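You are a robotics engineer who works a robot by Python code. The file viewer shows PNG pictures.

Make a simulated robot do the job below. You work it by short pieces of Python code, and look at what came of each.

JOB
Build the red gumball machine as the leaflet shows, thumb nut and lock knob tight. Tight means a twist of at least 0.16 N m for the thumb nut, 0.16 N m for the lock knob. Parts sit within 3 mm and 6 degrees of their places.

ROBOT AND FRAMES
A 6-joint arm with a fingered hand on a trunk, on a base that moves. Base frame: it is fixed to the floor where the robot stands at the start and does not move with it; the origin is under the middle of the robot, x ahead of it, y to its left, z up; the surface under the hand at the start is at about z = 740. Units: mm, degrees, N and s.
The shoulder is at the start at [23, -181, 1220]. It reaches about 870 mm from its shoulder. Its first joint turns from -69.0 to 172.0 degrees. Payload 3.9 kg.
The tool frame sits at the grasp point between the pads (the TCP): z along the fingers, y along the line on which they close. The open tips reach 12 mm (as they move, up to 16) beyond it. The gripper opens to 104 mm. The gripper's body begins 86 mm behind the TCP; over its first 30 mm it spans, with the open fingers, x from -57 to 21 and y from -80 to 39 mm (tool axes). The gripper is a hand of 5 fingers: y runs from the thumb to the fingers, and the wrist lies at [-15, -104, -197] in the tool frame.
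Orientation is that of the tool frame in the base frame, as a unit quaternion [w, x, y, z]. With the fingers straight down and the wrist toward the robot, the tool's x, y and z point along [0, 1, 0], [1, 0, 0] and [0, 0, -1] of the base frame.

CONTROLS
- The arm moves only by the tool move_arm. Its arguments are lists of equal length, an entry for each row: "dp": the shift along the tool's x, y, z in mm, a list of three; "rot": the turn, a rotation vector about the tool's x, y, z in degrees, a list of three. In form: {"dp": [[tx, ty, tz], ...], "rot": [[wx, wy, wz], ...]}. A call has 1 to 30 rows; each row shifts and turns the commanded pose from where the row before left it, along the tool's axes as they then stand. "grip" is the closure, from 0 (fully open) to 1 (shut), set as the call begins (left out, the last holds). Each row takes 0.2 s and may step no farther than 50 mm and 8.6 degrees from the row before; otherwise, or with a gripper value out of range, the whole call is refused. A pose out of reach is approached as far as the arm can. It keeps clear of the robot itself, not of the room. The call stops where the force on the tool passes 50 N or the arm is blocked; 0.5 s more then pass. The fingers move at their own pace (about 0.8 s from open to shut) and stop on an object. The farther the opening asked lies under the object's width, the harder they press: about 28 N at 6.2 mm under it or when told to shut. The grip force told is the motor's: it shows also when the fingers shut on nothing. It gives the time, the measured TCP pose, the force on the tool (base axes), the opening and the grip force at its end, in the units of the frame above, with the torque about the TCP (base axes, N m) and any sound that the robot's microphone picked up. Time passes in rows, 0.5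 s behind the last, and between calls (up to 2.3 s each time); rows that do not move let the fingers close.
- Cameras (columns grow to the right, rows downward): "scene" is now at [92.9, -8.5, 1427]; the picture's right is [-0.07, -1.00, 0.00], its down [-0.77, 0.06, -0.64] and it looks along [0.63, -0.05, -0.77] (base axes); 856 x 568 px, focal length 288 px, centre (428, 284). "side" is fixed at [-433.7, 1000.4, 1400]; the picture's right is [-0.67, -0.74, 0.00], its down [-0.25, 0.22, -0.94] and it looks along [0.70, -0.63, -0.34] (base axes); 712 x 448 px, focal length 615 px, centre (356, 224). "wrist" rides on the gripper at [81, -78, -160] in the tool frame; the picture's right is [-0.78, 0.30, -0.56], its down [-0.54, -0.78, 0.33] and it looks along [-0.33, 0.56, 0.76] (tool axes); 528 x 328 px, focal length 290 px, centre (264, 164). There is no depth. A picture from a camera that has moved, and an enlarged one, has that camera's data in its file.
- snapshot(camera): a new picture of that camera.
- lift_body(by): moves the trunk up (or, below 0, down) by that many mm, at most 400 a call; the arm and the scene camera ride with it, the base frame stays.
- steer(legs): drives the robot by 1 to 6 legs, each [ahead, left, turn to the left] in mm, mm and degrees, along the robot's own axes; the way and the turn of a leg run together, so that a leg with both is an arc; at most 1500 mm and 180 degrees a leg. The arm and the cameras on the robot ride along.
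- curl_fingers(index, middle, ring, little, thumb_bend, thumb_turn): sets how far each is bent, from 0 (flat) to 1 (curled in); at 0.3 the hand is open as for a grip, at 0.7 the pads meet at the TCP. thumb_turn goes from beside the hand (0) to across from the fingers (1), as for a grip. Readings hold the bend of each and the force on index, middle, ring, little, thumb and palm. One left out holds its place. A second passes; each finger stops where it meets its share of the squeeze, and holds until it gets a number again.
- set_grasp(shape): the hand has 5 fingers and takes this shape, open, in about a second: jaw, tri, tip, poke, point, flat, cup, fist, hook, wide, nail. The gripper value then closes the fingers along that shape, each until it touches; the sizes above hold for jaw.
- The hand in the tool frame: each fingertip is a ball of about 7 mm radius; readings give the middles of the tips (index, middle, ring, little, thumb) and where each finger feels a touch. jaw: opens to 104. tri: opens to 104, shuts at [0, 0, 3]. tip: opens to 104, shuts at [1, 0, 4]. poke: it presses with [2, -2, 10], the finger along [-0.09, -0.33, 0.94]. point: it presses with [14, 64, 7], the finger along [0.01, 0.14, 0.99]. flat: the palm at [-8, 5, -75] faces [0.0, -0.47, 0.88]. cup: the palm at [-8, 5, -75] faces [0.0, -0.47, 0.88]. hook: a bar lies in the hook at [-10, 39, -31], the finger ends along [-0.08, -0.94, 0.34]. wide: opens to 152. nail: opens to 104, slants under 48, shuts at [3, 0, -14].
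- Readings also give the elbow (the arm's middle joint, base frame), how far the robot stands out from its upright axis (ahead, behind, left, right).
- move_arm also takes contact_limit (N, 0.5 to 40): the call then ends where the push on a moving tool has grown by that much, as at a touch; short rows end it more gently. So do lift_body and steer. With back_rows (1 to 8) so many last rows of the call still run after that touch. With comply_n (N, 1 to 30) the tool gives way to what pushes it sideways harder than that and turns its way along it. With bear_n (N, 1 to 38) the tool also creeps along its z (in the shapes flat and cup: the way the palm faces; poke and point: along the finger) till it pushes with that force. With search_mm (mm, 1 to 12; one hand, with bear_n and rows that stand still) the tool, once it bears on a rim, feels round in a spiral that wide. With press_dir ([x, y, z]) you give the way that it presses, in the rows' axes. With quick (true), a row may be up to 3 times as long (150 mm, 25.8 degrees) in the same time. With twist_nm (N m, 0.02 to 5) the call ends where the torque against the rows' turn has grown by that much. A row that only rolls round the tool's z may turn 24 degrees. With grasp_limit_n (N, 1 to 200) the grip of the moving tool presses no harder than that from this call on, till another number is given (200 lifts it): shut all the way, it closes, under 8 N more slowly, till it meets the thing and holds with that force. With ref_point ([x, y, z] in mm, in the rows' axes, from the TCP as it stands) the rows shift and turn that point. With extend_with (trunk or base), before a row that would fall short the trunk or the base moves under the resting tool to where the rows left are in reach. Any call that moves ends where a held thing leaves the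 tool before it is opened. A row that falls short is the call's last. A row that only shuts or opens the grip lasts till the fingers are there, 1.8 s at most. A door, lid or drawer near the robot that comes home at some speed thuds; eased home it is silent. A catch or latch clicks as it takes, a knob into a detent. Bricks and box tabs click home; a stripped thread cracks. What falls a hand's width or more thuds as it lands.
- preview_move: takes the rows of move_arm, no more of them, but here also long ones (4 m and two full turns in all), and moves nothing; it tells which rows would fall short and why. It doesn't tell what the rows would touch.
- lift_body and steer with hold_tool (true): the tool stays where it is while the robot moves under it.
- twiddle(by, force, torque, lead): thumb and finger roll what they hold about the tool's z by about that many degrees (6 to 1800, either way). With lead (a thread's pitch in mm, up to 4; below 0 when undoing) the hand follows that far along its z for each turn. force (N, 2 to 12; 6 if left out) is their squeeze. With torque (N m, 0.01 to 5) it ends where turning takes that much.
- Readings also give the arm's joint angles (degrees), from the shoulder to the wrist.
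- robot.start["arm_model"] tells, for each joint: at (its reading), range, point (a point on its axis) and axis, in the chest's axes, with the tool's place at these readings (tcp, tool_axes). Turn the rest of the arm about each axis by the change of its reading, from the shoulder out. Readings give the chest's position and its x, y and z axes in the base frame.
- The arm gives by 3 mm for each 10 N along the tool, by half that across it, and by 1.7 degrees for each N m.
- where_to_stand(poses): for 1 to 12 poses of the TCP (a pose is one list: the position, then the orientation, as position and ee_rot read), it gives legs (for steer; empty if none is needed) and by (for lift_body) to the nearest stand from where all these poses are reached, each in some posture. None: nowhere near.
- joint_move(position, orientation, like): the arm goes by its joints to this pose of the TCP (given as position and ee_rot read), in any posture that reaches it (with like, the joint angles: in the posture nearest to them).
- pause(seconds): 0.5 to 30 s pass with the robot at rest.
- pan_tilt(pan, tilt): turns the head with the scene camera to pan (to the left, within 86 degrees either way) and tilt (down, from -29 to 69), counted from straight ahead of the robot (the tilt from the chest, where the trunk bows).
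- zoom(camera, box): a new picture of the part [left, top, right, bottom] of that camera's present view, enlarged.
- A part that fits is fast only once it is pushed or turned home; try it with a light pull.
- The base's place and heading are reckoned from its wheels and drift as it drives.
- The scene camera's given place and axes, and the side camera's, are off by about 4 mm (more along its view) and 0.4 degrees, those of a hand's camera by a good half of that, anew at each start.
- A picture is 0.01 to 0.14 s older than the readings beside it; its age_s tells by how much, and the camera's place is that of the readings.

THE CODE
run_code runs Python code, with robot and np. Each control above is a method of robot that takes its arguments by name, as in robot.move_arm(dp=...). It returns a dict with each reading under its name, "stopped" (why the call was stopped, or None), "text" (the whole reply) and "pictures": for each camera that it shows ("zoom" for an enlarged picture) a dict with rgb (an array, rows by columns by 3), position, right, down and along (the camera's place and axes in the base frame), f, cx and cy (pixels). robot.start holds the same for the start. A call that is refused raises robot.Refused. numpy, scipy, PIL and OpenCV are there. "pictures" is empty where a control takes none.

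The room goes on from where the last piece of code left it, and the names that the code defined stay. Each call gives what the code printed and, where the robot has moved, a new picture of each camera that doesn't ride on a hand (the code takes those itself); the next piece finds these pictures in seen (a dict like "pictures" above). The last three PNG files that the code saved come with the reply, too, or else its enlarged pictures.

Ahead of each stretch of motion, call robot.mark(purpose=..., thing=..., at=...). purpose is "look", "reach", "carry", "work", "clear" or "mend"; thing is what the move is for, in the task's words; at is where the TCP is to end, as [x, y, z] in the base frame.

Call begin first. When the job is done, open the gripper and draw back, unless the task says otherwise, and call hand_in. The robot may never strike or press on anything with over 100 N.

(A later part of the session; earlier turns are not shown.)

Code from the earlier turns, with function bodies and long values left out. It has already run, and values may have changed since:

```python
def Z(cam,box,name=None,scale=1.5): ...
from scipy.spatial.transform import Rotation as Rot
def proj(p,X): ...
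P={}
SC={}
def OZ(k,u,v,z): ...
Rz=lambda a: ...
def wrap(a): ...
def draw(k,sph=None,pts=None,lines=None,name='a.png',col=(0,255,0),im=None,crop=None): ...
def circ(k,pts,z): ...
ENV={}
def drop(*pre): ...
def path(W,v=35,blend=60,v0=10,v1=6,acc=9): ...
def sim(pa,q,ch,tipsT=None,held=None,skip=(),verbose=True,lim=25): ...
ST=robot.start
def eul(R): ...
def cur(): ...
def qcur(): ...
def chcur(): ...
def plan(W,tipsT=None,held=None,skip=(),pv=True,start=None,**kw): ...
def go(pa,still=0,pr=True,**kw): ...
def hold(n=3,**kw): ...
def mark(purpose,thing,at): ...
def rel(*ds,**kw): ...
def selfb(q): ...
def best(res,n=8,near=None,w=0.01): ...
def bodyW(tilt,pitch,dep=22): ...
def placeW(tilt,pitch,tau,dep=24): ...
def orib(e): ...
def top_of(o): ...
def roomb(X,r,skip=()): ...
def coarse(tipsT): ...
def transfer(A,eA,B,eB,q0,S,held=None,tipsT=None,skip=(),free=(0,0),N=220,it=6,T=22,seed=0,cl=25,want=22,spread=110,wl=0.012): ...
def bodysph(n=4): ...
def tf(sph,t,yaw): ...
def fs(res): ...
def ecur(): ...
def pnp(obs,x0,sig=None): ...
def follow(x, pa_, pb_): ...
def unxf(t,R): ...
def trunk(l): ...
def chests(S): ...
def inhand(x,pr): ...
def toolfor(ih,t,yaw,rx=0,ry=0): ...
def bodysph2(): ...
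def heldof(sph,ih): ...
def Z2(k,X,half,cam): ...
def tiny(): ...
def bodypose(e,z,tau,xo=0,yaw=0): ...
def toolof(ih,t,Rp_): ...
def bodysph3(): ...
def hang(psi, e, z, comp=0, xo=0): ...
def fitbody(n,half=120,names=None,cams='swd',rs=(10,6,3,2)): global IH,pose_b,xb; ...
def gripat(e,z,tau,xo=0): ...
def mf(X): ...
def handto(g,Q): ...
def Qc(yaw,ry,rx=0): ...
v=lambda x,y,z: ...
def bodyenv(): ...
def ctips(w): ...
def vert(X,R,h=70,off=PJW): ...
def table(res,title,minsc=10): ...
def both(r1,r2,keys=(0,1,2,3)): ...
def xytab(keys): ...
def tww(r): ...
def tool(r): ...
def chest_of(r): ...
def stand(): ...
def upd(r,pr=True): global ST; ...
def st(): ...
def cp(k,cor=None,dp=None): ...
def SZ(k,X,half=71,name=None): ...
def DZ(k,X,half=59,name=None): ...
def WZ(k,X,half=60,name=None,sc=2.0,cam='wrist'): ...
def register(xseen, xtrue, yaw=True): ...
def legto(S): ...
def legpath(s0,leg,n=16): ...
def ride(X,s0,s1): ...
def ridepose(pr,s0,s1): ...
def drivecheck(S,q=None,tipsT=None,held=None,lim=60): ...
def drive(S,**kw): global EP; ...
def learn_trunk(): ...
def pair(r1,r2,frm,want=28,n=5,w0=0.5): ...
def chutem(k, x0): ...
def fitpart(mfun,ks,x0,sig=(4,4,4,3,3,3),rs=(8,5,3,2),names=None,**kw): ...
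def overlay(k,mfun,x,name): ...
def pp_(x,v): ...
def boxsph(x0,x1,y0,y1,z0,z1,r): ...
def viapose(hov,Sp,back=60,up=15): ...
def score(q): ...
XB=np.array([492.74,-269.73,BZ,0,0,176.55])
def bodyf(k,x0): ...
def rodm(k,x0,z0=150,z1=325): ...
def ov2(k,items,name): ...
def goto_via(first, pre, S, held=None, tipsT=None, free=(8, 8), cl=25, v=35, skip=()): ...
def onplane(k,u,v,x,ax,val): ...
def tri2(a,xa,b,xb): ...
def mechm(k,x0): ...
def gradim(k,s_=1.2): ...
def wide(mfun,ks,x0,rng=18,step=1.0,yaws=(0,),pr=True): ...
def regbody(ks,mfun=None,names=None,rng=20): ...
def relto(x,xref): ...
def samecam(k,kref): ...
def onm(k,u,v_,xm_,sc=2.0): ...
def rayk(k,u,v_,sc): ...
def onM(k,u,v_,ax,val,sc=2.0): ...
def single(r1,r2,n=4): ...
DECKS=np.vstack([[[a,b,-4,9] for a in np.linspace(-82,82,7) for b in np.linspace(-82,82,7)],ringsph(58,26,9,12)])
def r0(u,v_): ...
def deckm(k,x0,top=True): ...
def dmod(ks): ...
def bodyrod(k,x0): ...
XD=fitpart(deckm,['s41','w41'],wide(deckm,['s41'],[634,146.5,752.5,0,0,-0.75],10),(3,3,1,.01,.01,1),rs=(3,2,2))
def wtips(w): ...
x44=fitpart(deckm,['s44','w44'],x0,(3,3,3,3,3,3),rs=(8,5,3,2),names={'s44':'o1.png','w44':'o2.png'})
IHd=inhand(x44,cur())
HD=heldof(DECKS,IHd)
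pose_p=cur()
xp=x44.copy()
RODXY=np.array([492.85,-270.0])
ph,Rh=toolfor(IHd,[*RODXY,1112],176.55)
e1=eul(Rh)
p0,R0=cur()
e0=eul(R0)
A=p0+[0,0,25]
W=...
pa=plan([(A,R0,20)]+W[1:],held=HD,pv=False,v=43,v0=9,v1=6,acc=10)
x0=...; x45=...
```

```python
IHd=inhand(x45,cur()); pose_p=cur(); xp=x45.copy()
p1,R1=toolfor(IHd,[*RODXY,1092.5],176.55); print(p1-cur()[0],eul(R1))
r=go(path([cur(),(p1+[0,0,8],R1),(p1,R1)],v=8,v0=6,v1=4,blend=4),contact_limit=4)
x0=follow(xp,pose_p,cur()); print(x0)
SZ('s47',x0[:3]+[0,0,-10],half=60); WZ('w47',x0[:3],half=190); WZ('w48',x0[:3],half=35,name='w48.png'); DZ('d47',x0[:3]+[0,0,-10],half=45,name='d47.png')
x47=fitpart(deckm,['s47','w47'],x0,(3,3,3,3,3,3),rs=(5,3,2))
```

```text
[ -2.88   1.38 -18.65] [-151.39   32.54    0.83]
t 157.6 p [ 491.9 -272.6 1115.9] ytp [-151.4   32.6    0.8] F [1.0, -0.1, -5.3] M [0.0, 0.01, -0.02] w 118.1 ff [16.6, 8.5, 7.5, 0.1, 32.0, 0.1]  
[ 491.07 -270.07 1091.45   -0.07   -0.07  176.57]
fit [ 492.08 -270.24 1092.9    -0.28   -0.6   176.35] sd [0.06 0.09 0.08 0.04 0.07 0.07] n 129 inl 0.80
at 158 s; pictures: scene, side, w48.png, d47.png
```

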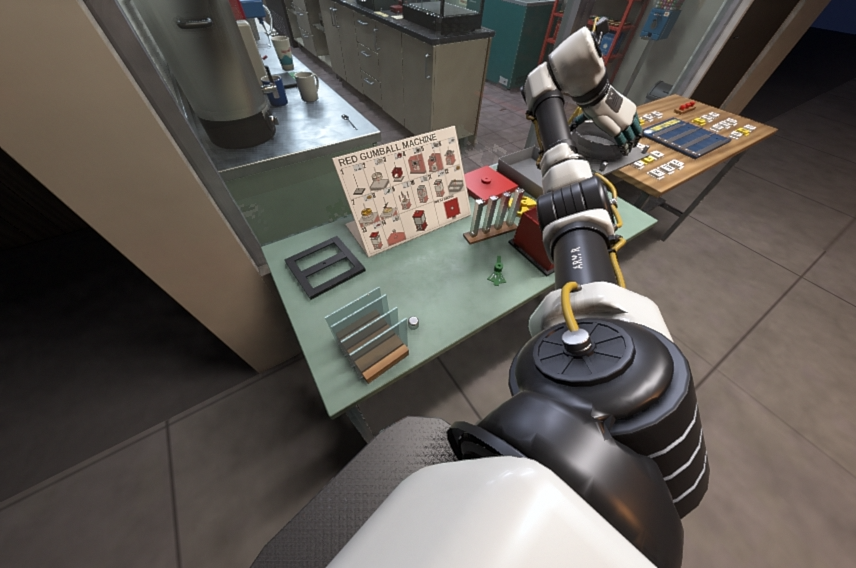

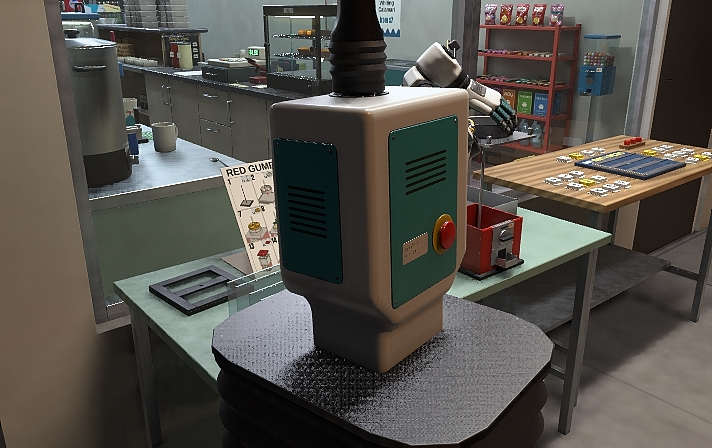

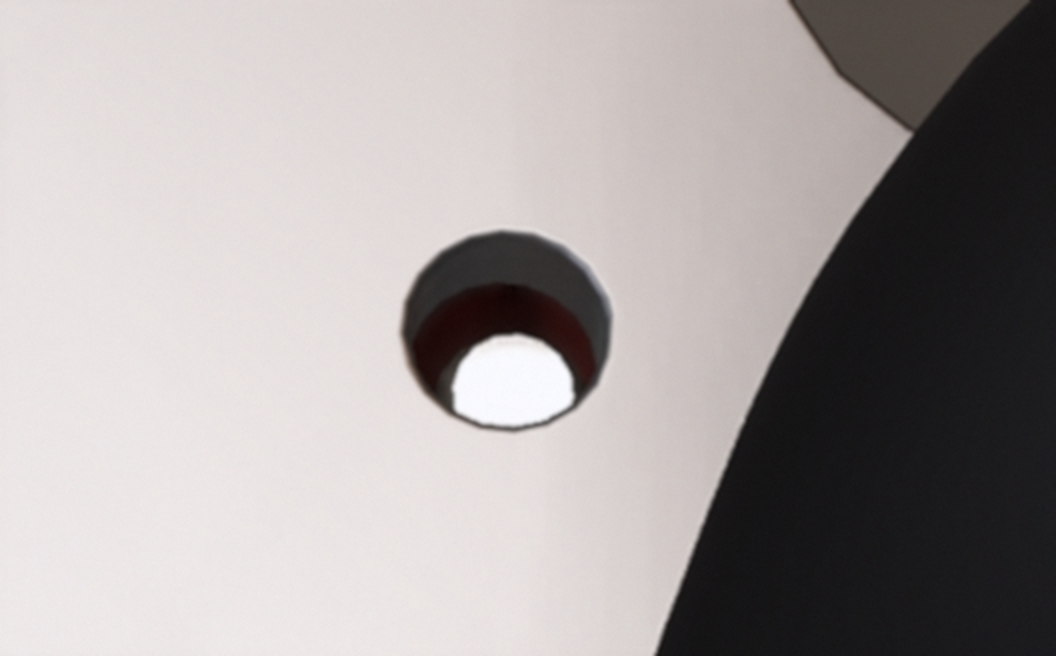

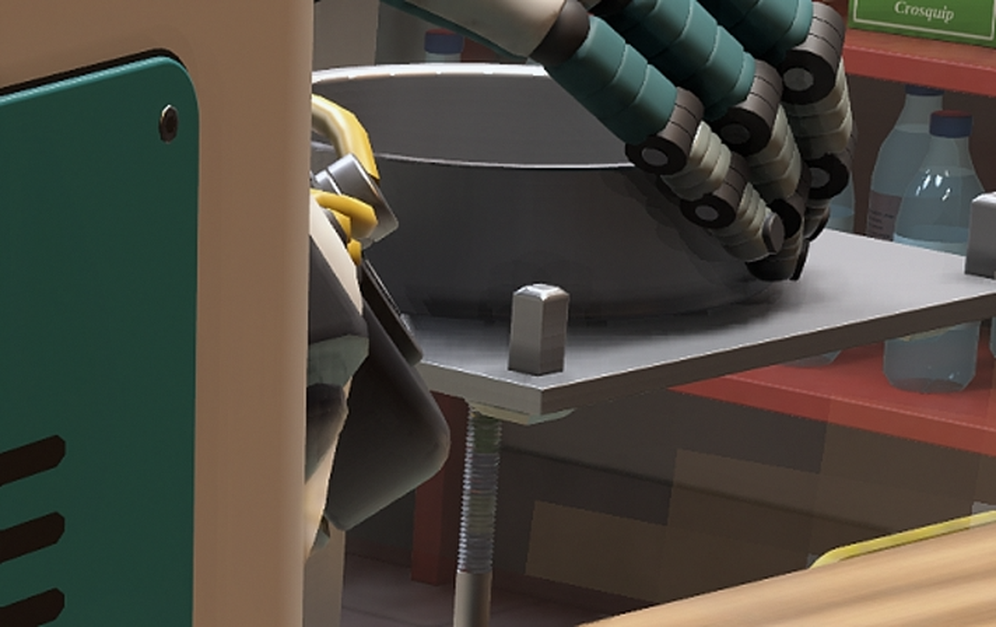

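```python
h_=OZ('w48',507,331,1092.9); print('hole',h_)
for z in (1082,1083.8,1085.5): print('tip',z,OZ('w48',514,393,z)-h_)
for z in (1088.9,1087.9,1086.9): print('hole bottom',z,circ('w48',[(415,350),(440,310),(480,287),(515,283),(555,296),(585,330),(596,365)],z))
print(circ('w48',[(452,390),(460,360),(485,340),(514,334),(545,342),(568,365),(575,392)],1083.8))
```

```text
hole [ 492.34 -270.27 1092.9 ]
tip 1082 [ -1.33  -0.31 -10.9 ]
tip 1083.8 [-0.8   0.15 -9.1 ]
tip 1085.5 [-0.29  0.59 -7.4 ]
hole bottom 1088.9 (array([ 492.54, -269.97]), np.float64(8.952279516816319), np.float64(0.0674131088186316))
hole bottom 1087.9 (array([ 492.24, -270.24]), np.float64(8.996032251565241), np.float64(0.067742578848768))
hole bottom 1086.9 (array([ 491.94, -270.5 ]), np.float64(9.039784986327243), np.float64(0.06807204887273333))
(array([ 491.55, -270.16]), np.float64(6.195158166272016), np.float64(0.05641697612217289))
at 158 s; pictures: none, as the robot has not moved
```

```python
xp=x47.copy(); pose_p=cur(); IHd=inhand(xp,pose_p)
p0,R0=cur(); dxy=np.array([-0.65,0.1,0])
Q=Rot.from_rotvec(np.radians([0.2,0.4,0.15])).as_matrix(); c=np.array(xp[:3])
p1=c+Q@(p0-c)+dxy; R1=Q@R0
W=[(p1+[0,0,-2],R1,1),(p1+[0,0,-200],R1)]
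pa=plan(W,pv=False,v=14,v0=3,v1=5,acc=3,skip=('body','mech'))
r=go(pa,contact_limit=7)
x0=follow(xp,pose_p,cur()); print(x0)
SZ('s49',x0[:3]+[0,0,-20],half=60,name='s49.png'); WZ('w49',x0[:3],half=190,name='w49.png');  DZ('d49',x0[:3]+[0,0,-20],half=50,name='d49.png')
```

```text
rows 17 err 0.0 dq 3 |q6| 83 self 196 marg [ 97.  79.  36. 152.  16.  36.] end [ 32.  56.  38.  -3. -83. 136.] {'arm': {}, 'hand': {'rod': 21.6}}
t 161.4 p [ 492.1 -271.1 1049.5] ytp [-151.4   31.9    0.9] F [0.6, 0.6, -5.5] M [-0.03, 0.01, 0.03] w 117.7 ff [16.6, 8.5, 7.8, 0.1, 32.2, 0.1] STOP:stopped in row 8: the force on the tool changed by as much as was asked; the commanded pose now lies on the ro 
[ 492.11 -268.51 1026.53    0.29   -0.14  176.27]
at 161 s; pictures: scene, side, s49.png, w49.png, d49.png
```

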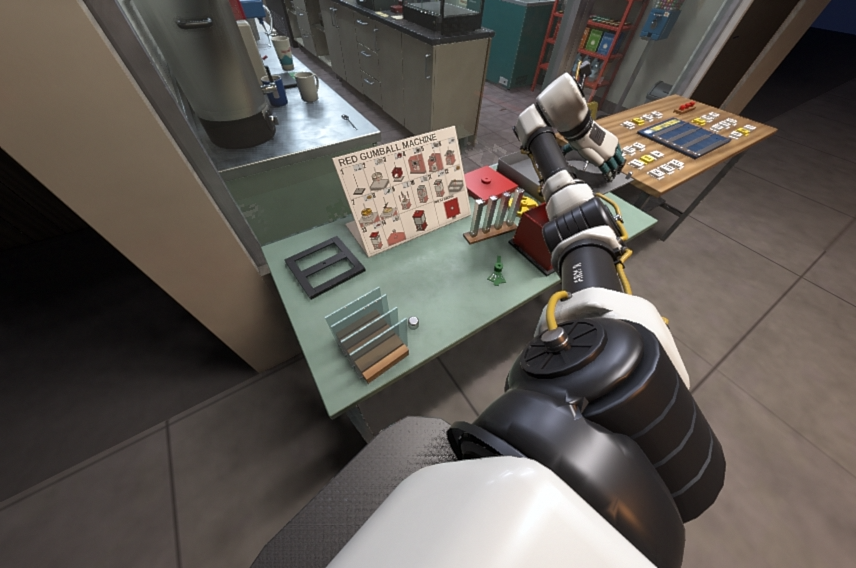

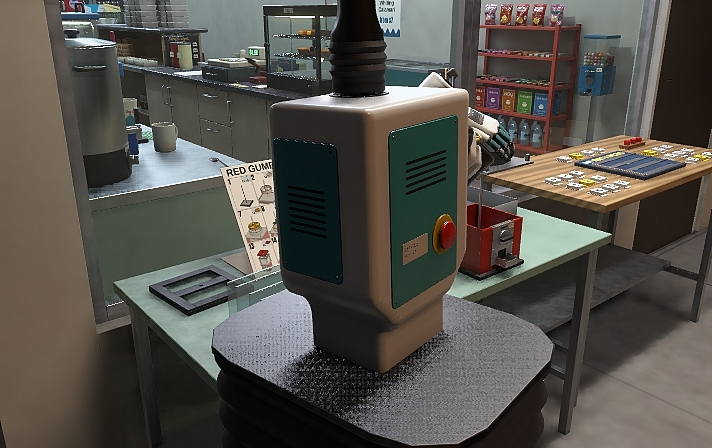

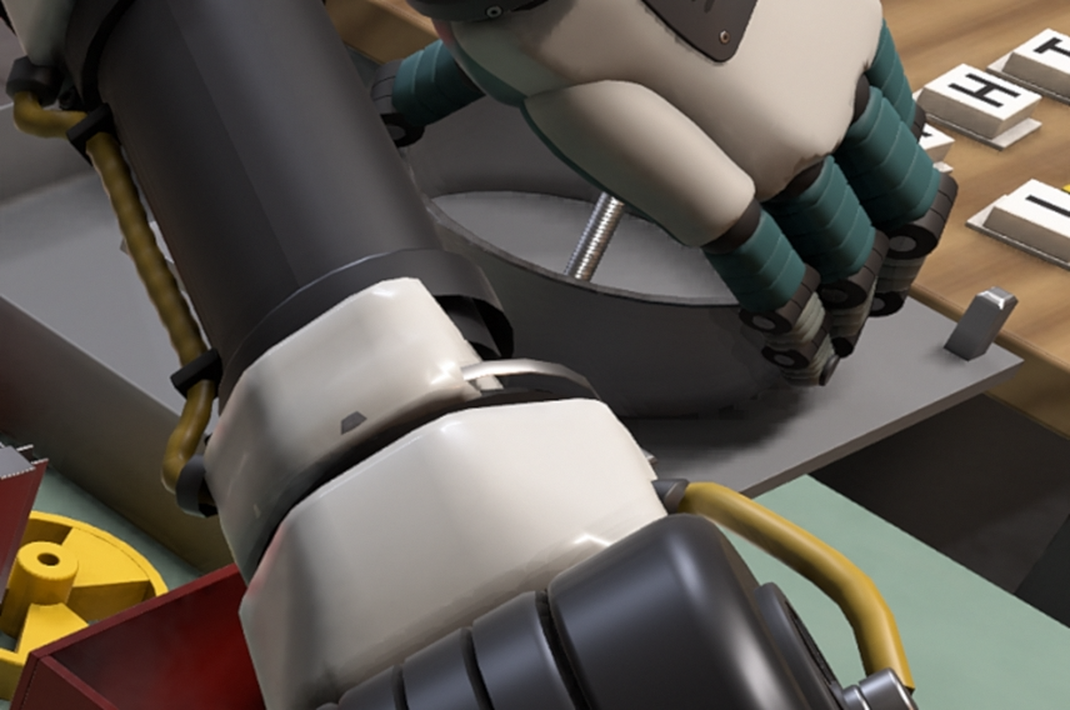

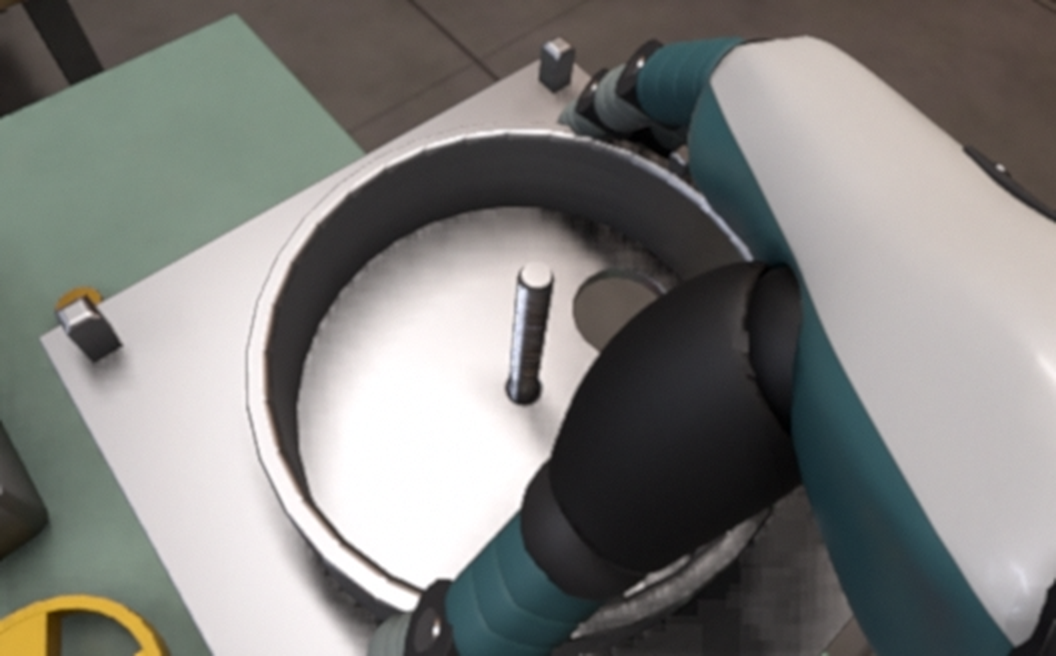

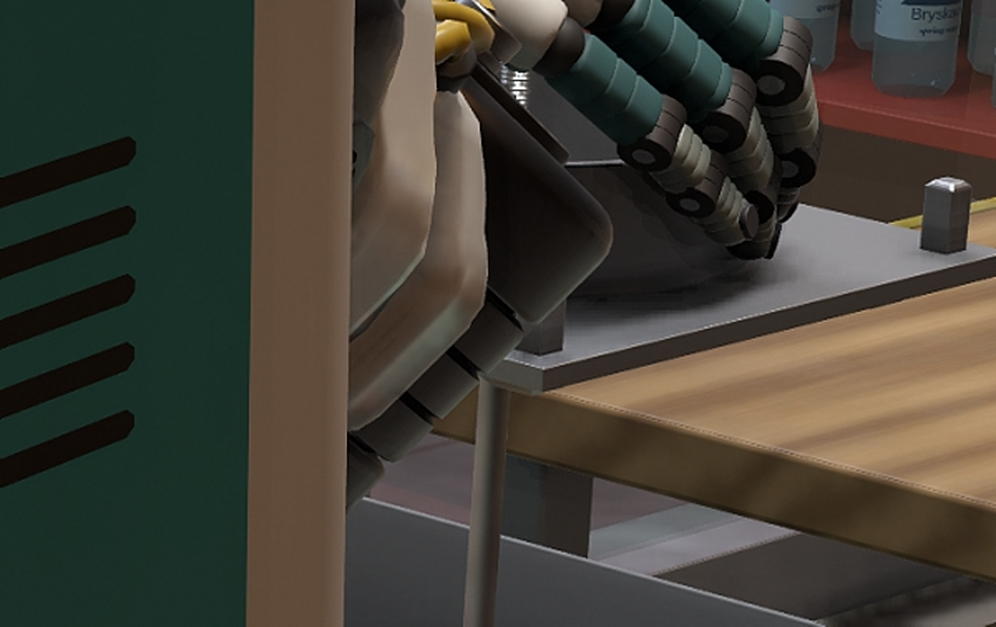

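```python
x49=fitpart(deckm,['s49','w49'],x0,(3,3,3,3,3,3),rs=(5,3,2))
WZ('w50',x49[:3]+[0,0,15],half=35,name='w50.png')
print(ST['text'][:600])
```

```text
fit [ 492.6  -268.96 1025.58    0.26   -0.29  176.42] sd [0.08 0.09 0.09 0.05 0.07 0.1 ] n 120 inl 0.72
time_s: 161.4
position: [498.0, -267.1, 1049.5]
ee_rot: [0.146, 0.83, -0.485, 0.233]
force: [0.6, 0.6, -5.5]
moment: [-0.03, 0.01, 0.03]
width: 117.7
finger_force: 28.3
shape: wide
bend: [0.27, 0.27, 0.28, 0.29, 0.04, 0.96]
finger forces: [16.6, 8.5, 7.8, 0.1, 32.2, 0.1]
fingertips: [[6.3, 65.8, -1.3], [-10.9, 63.8, 0.9], [-27.9, 61.9, -0.5], [-43.9, 59.7, -21.2], [1.5, -68.5, -3.2]]
touch: [[6.1, 60.5, -6.0], [-11.2, 60.8, 1.2], [-26.9, 56.8, -0.8], -, [-0.4, -63.6, -12.3]]
joint angles: [37.9, 63.6, 0.0, 50.4, -0.4, -98.3, 126.5]
elbow: [297.3, 77.3, 1120.2]
joints allow a turn about the too
at 161 s; pictures: w50.png
```

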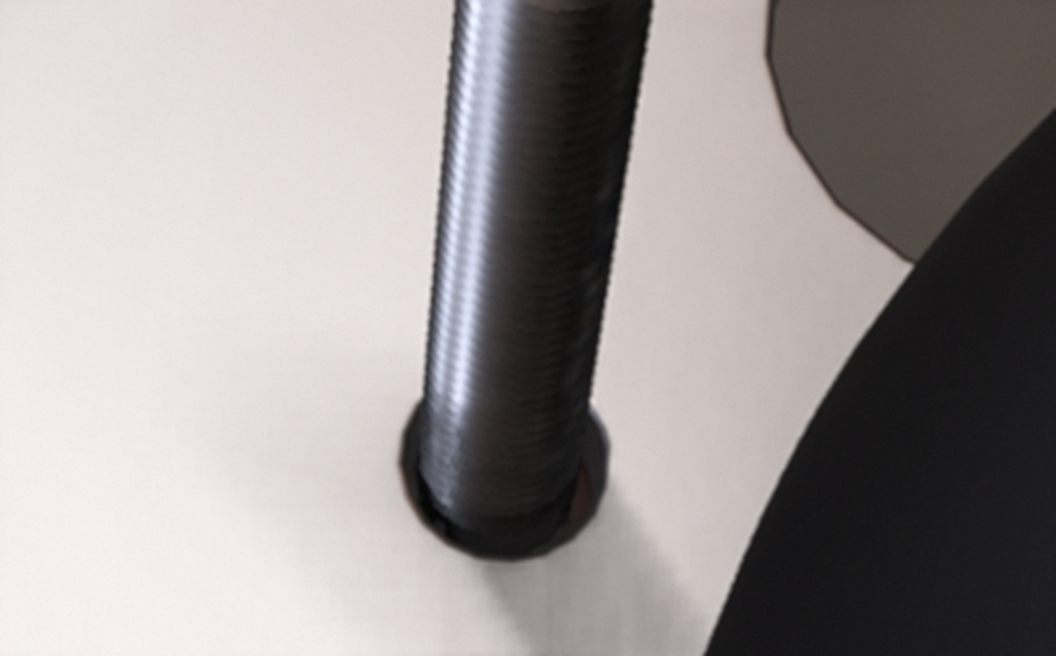

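```python
WZ('w51',[492,-270,1060],half=50,name='w51.png')
print(OZ('w49',535.5,274,1083.8),OZ('w49',523,387,1025.6),OZ('w50',505,459,1025.6))
```

```text
[ 492.73 -269.88 1083.8 ] [ 492.93 -269.48 1025.6 ] [ 492.92 -269.08 1025.6 ]
at 161 s; pictures: w51.png
```

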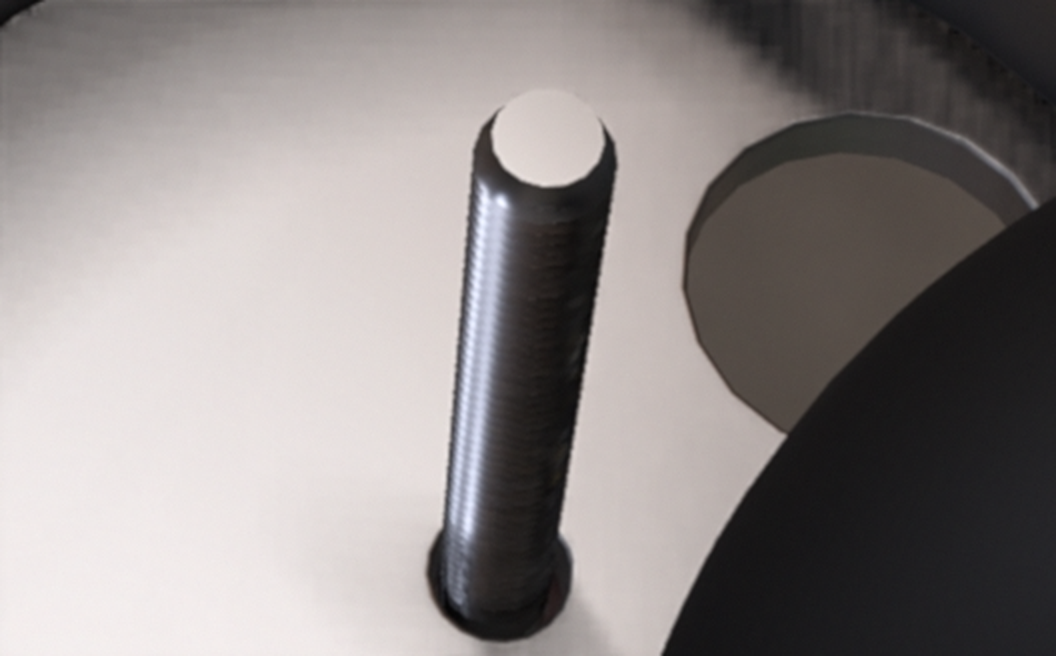

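```python
d_=OZ('w51',548,137,1083.8)-OZ('w50',505,459,1025.6); print(d_)
xp=x49.copy(); pose_p=cur(); p0,R0=cur()
dd=np.r_[d_[:2],0]
pa=path([(p0,R0),(p0+dd+[0,0,0.5],R0,0),(p0+dd+[0,0,-132],R0)],v=12,v0=2,v1=5,acc=2.5,blend=0); print(len(pa[0]))
r=go(pa,contact_limit=8)
x0=follow(xp,pose_p,cur()); print(x0)
SZ('s52',x0[:3]+[0,0,-20],half=60,name='s52.png'); WZ('w52',x0[:3],half=190,name='w52.png');  DZ('d52',x0[:3]+[0,0,-20],half=50,name='d52.png')
```

```text
[-0.38 -0.66 58.2 ]
15
t 167.2 p [ 491.8 -272.3  917.5] ytp [-151.3   32.     0.9] F [0.6, -0.5, -5.2] M [0.02, 0.02, 0.03] w 117.6 ff [17.1, 8.3, 7.6, 0.0, 32.1, 0.0]  
[ 492.31 -270.19  893.58    0.17   -0.37  176.53]
at 167 s; pictures: scene, side, s52.png, w52.png, d52.png
```

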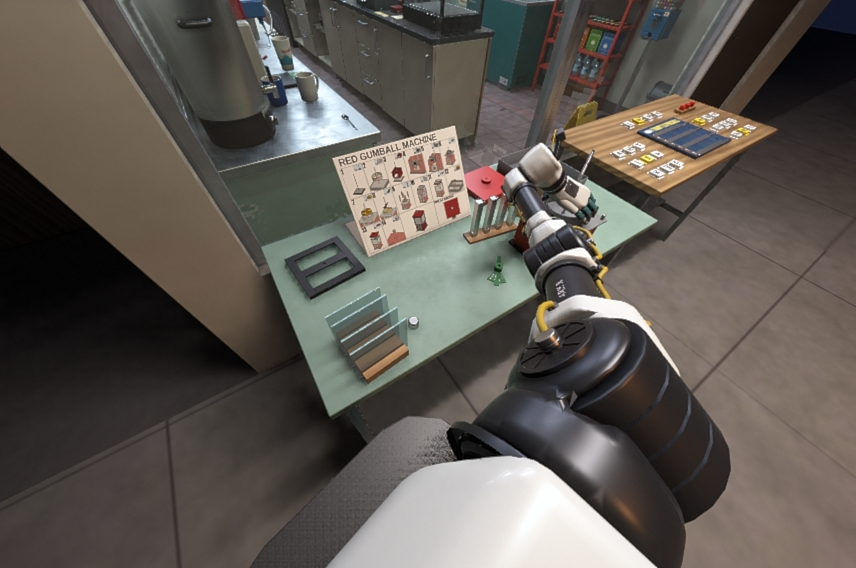

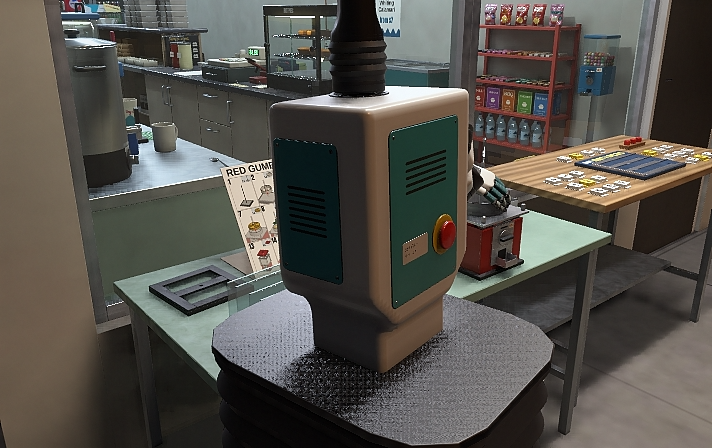

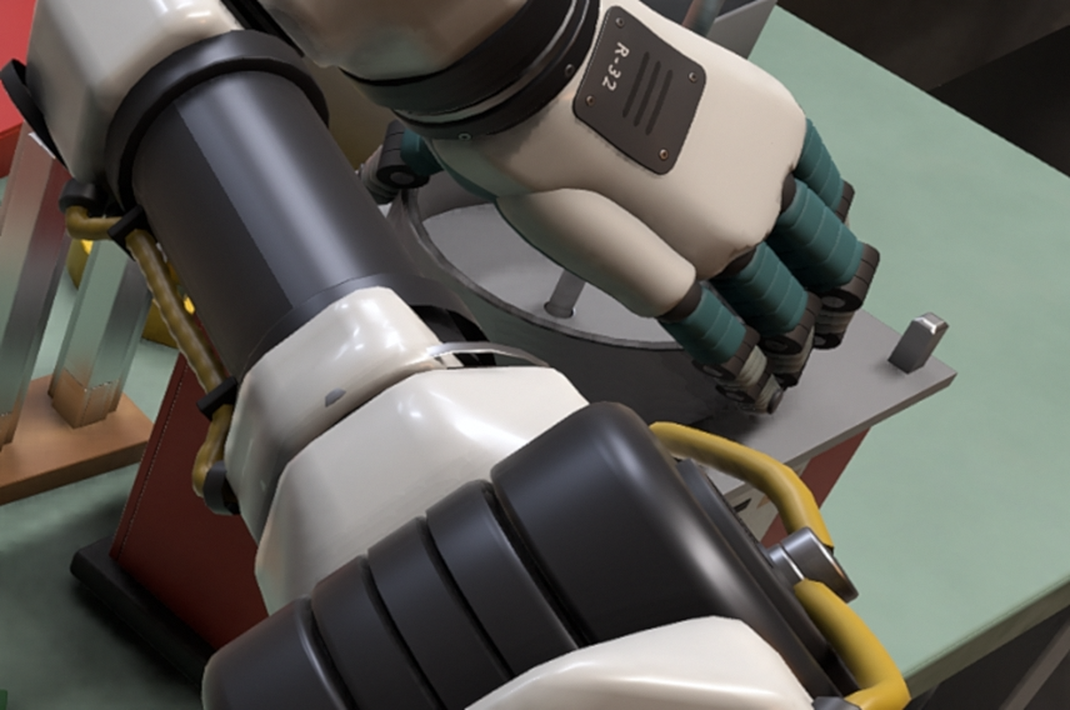

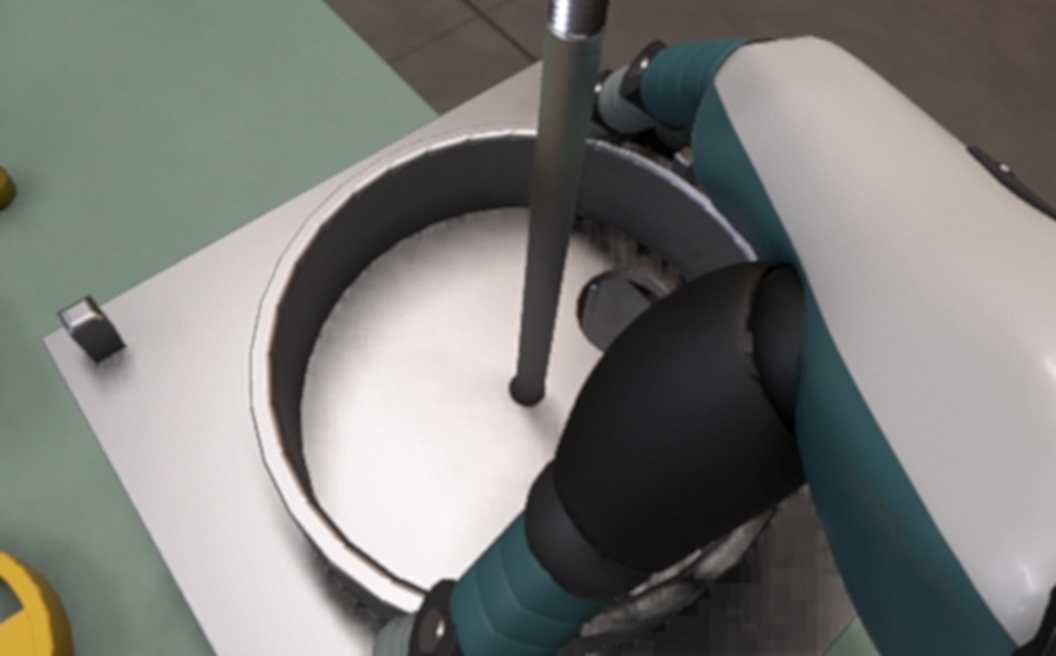

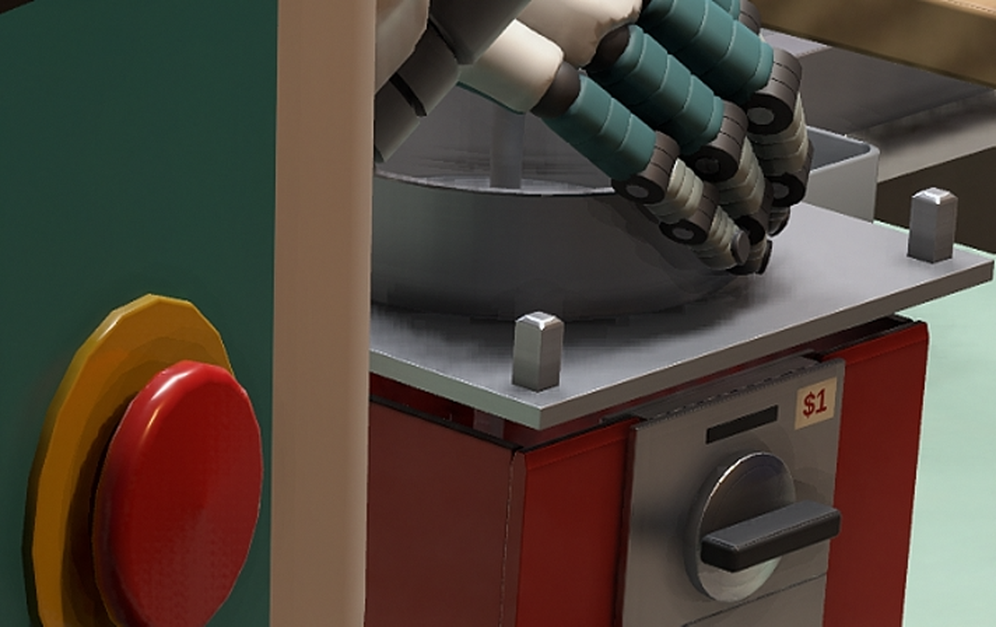

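```python
x52=fitpart(deckm,['s52','w52'],x0,(2,2,2,2,2,2),rs=(4,3,2))
xd=fitpart(deckm,['d52'],x52,(2,2,2,.3,.3,2),rs=(4,3,2))
xbd=fitpart(bodyf,['d52'],np.array(XB,float),(2,2,2,.01,.01,1),rs=(3,2,2))
```

```text
fit [ 491.46 -271.1   892.97   -0.45   -0.14  176.58] sd [0.07 0.1  0.12 0.06 0.08 0.09] n 136 inl 0.76
fit [ 492.49 -272.56  892.91   -0.71   -0.11  175.79] sd [1.11 1.58 0.61 0.05 0.08 0.14] n 46 inl 0.89
fit [ 492.72 -269.19  755.05   -0.     -0.    176.62] sd [1.03 1.62 0.69 0.01 0.01 0.09] n 32 inl 0.66
at 167 s; pictures: none, as the robot has not moved
```

```python
xp=x52.copy(); pose_p=cur(); p0,R0=cur()
Q=Rot.from_rotvec(np.radians([0.5,0.1,0.25])).as_matrix(); c=np.array(xp[:3])
p1=c+Q@(p0-c); R1=Q@R0
r=go(path([(p0,R0),(p1+[0,0,-4],R1,1),(p1+[0,0,-19],R1)],v=4,v0=4,v1=3,blend=1),contact_limit=9)
x0=follow(xp,pose_p,cur()); print(x0)
DZ('d53',x0[:3]+[0,0,-10],half=50,name='d53.png'); SZ('s53',x0[:3]+[0,0,-20],half=60); WZ('w53',x0[:3],half=190)
x53=fitpart(deckm,['s53','w53','d53'],x0,(2,2,2,2,2,2),rs=(4,3,2))
```

```text
t 168.8 p [ 491.4 -272.   906.3] ytp [-151.5   31.8    1.1] F [0.3, 0.3, -5.3] M [0.02, -0.02, -0.01] w 117.5 ff [17.9, 8.8, 6.2, 0.0, 32.4, 0.0] STOP:stopped in row 5: the force on the tool changed by as much as was asked; the commanded pose now lies on the ro 
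[ 490.93 -270.75  881.77   -0.35    0.19  176.41]
fit [ 490.81 -271.28  881.49   -0.04    0.93  176.6 ] sd [0.08 0.12 0.11 0.05 0.08 0.1 ] n 168 inl 0.70
at 169 s; pictures: scene, side, d53.png
```

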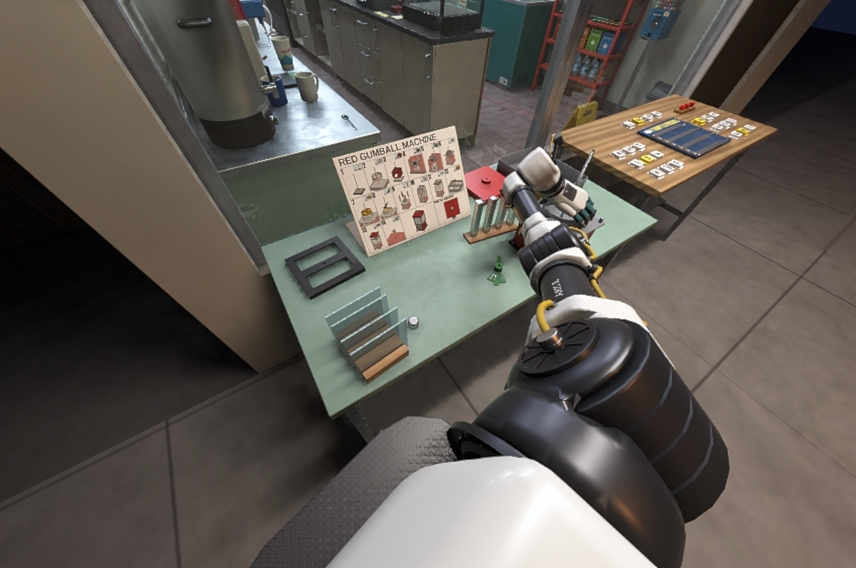

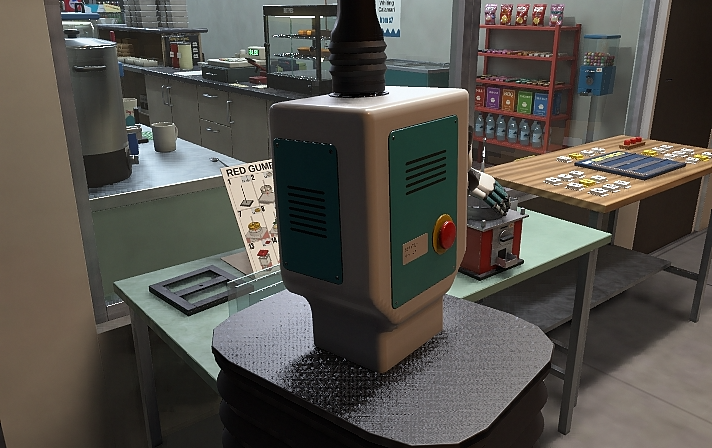

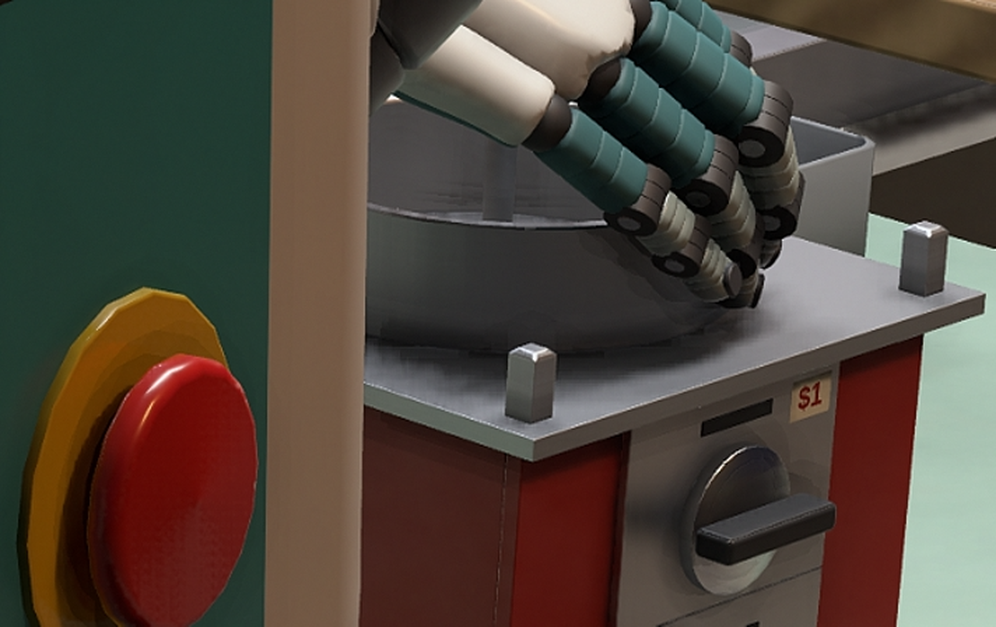

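```python
Z('scene',[352,196,400,228],'l7.png',1.4)
for k in ['leaf0','leaf5']: print(ENV[k])
```

```text
('b', array([838.92,  28.  , 762.25]), array([ 55., 210.,  23.]), -3)
('b', array([958.08,  28.  , 984.75]), array([ 55., 210.,  23.]), -3)
at 169 s; pictures: l7.png
```

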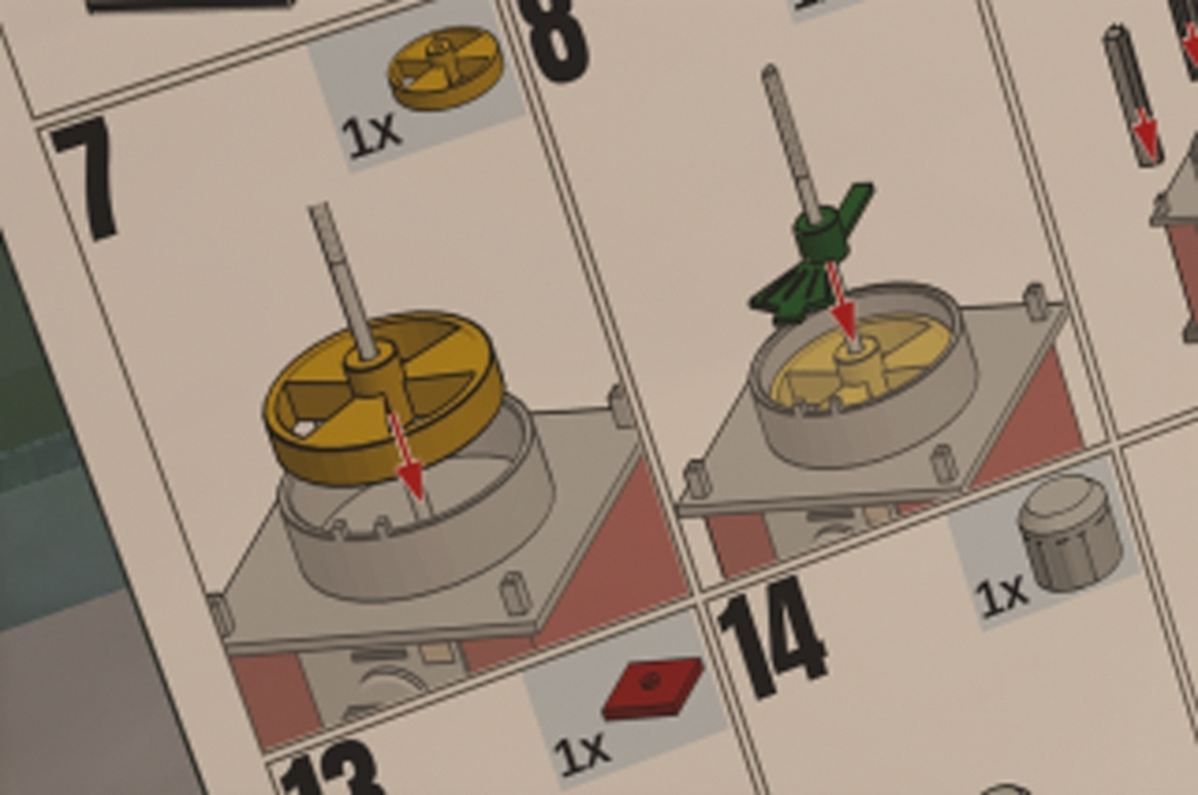

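```python
SZ('s54',[518,-71,752],half=22,name='s54.png'); SZ('s55',[662,-170,850],half=36,name='s55.png')
for k in P:
    if k[0]=='s':
        try:
            u=proj(cp(k),np.array([[692,-372,758.]]))[0]
            if 60<u[0]<790 and 50<u[1]<510: print(k,u.round(),round(P[k]['f']),cp(k)['position'].round())
        except Exception as e: pass
```

```text
s_post [629. 383.] 1734 [  94.   -7. 1426.]
s_all [529. 268.] 288 [  94.   -7. 1426.]
s_t [516. 126.] 424 [  94.   -7. 1426.]
s1 [82. 67.] 1733 [  93.   -7. 1426.]
s5b [338. 369.] 1734 [  93.   -7. 1426.]
s12 [354. 421.] 821 [  83.   -8. 1468.]
s13 [349. 204.] 1231 [  83.   -8. 1468.]
s14 [335. 175.] 1230 [  82.   -8. 1468.]
s15 [395. 143.] 1231 [  81.   -9. 1468.]
s16 [442. 111.] 1231 [  82.   -8. 1468.]
s17 [471.  99.] 1231 [  82.   -8. 1468.]
s21 [239. 162.] 1642 [  -0.  273. 1526.]
s29 [181. 159.] 1642 [  89.  294. 1526.]
s42 [221. 252.] 1539 [ 167.  476. 1424.]
s52 [165. 189.] 2052 [ 167.  475. 1424.]
s53 [172. 166.] 2052 [ 167.  475. 1424.]
s55 [757. 258.] 3418 [ 167.  475. 1424.]
at 169 s; pictures: s54.png, s55.png
```

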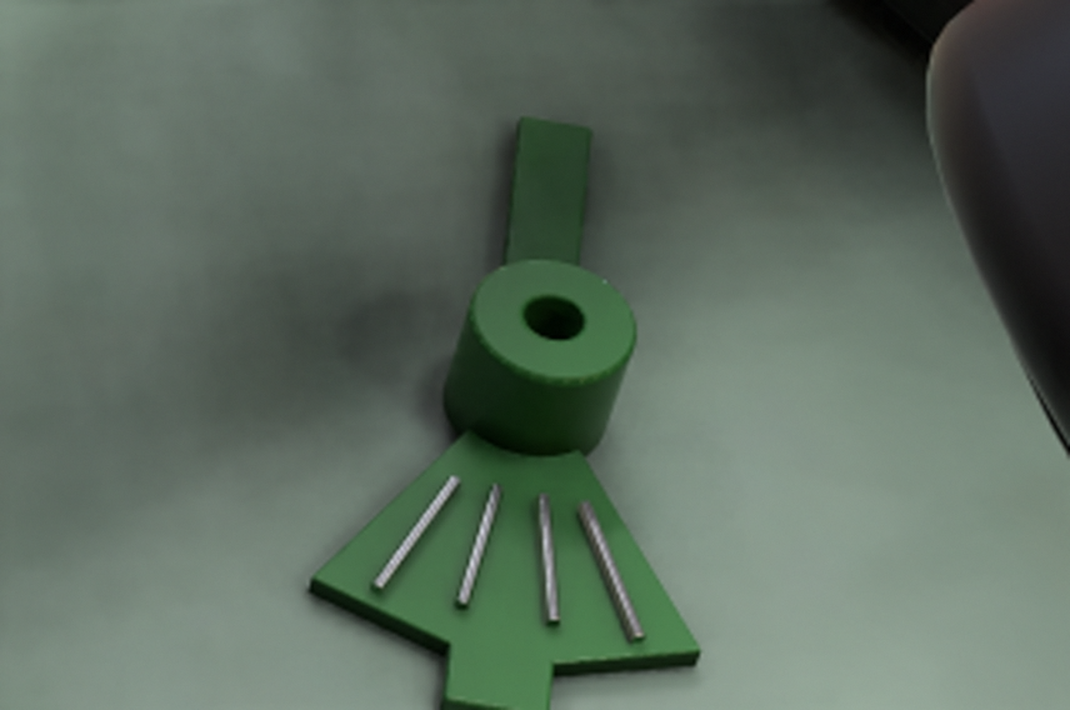

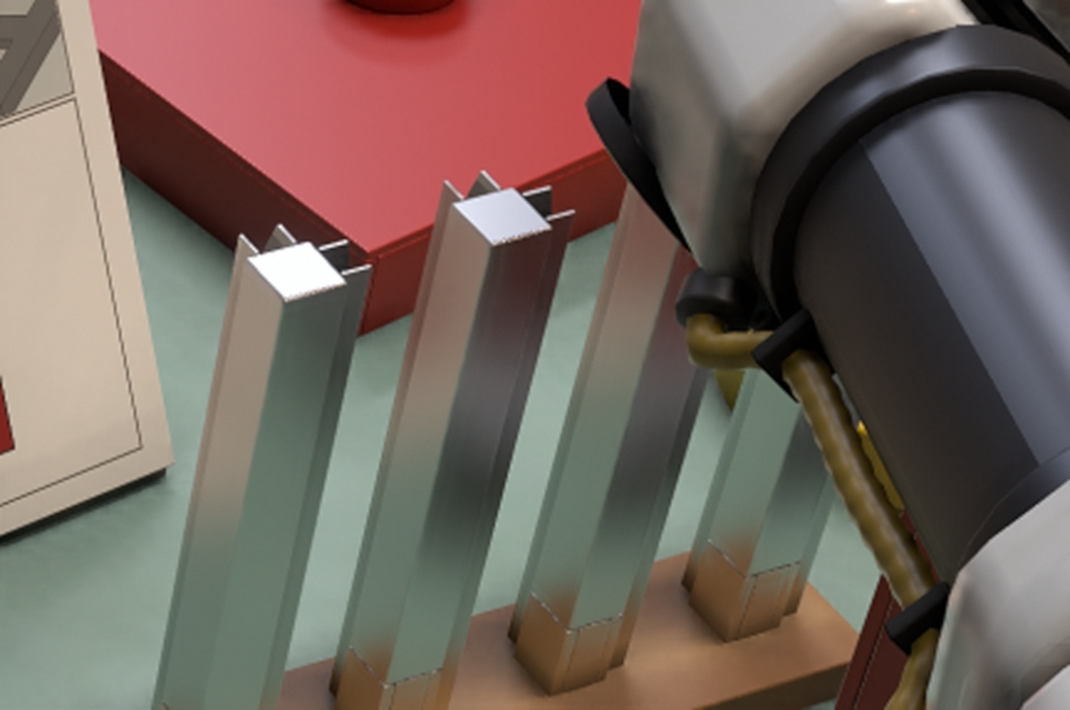

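```python
def pf(X,c,yaw): return (Rz(-yaw)@(np.array(X)-np.r_[c[:2],0])).round(1)
cs=[OZ('s55',*u,891) for u in [(247,260),(308,242),(347,283),(284,301)]]; c0=np.mean(cs,0); print(c0,[pf(c,c0,-11.1)[:2] for c in cs])
print('fins',[pf(OZ('s55',*u,891),c0,-11.1)[:2] for u in [(240,234),(257,255),(280,225),(296,243),(347,241),(320,248),(371,266),(343,273)]])
cs=[OZ('s55',*u,891) for u in [(453,205),(513,188),(552,228),(492,245)]]; c1=np.mean(cs,0); print(c1,[pf(c,c1,-11.1)[:2] for c in cs])
print('fins',[pf(OZ('s55',*u,891),c1,-11.1)[:2] for u in [(446,181),(463,200),(484,172),(500,190),(551,187),(524,194),(574,212),(547,219)]])
hb=circ('s54',[(473,315),(485,283),(520,263),(565,262),(610,283),(635,325),(620,362),(570,378),(520,370),(487,347)],761); print('brush hub',hb,OZ('s54',554,317,761))
c=hb[0]
for nm,u,z in [('armL',(521,119),743),('armR',(592,129),743),('fanL',(312,579),743),('fanR',(699,652),743),('tabL',(447,697),743),('tabR',(551,708),743),('tabL0',(451,643),743),('tabR0',(553,663),743)]:
    X=OZ('s54',*u,z)[:2]-c; print(nm,X.round(1),np.hypot(*X).round(1),np.degrees(np.arctan2(X[1],X[0])).round(1))
draw('s5b',name='a.png')
print(SC['s5b'])
```

```text
[ 674.76 -101.76  891.  ] [array([7.3, 7.6]), array([ 7.9, -7.5]), array([-7.4, -7.7]), array([-7.7,  7.6])]
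fins [array([15.7,  4.3]), array([8. , 4.8]), array([15.2, -5.1]), array([ 8.5, -5. ]), array([  5. , -15.3]), array([ 5.1, -8.8]), array([ -4.3, -15.4]), array([-4.2, -8.7])]
[ 664.99 -151.24  891.  ] [array([7.4, 7.6]), array([ 7.8, -7.6]), array([-7.5, -7.5]), array([-7.7,  7.5])]
fins [array([15.3,  4.4]), array([8.1, 4.7]), array([15., -5.]), array([ 8.2, -4.6]), array([  5. , -15.3]), array([ 5. , -8.6]), array([ -4.5, -15. ]), array([-4.4, -8.3])]
brush hub (array([517.08, -71.49]), np.float64(25.175116082066772), np.float64(0.3817607357834554)) [517.44 -71.84 761.  ]
armL [ 44.9 -41.9] 61.4 -43.0
armR [ 36.6 -50.1] 62.0 -53.9
fanL [-8.4 54.6] 55.3 98.7
fanR [-52.8  15.2] 54.9 163.9
tabL [-37.2  53.5] 65.2 124.8
tabR [-47.8  41.9] 63.5 138.8
tabL0 [-29.9  45.6] 54.5 123.2
tabR0 [-41.6  35.4] 54.6 139.6
1.6
at 169 s; pictures: a.png
```

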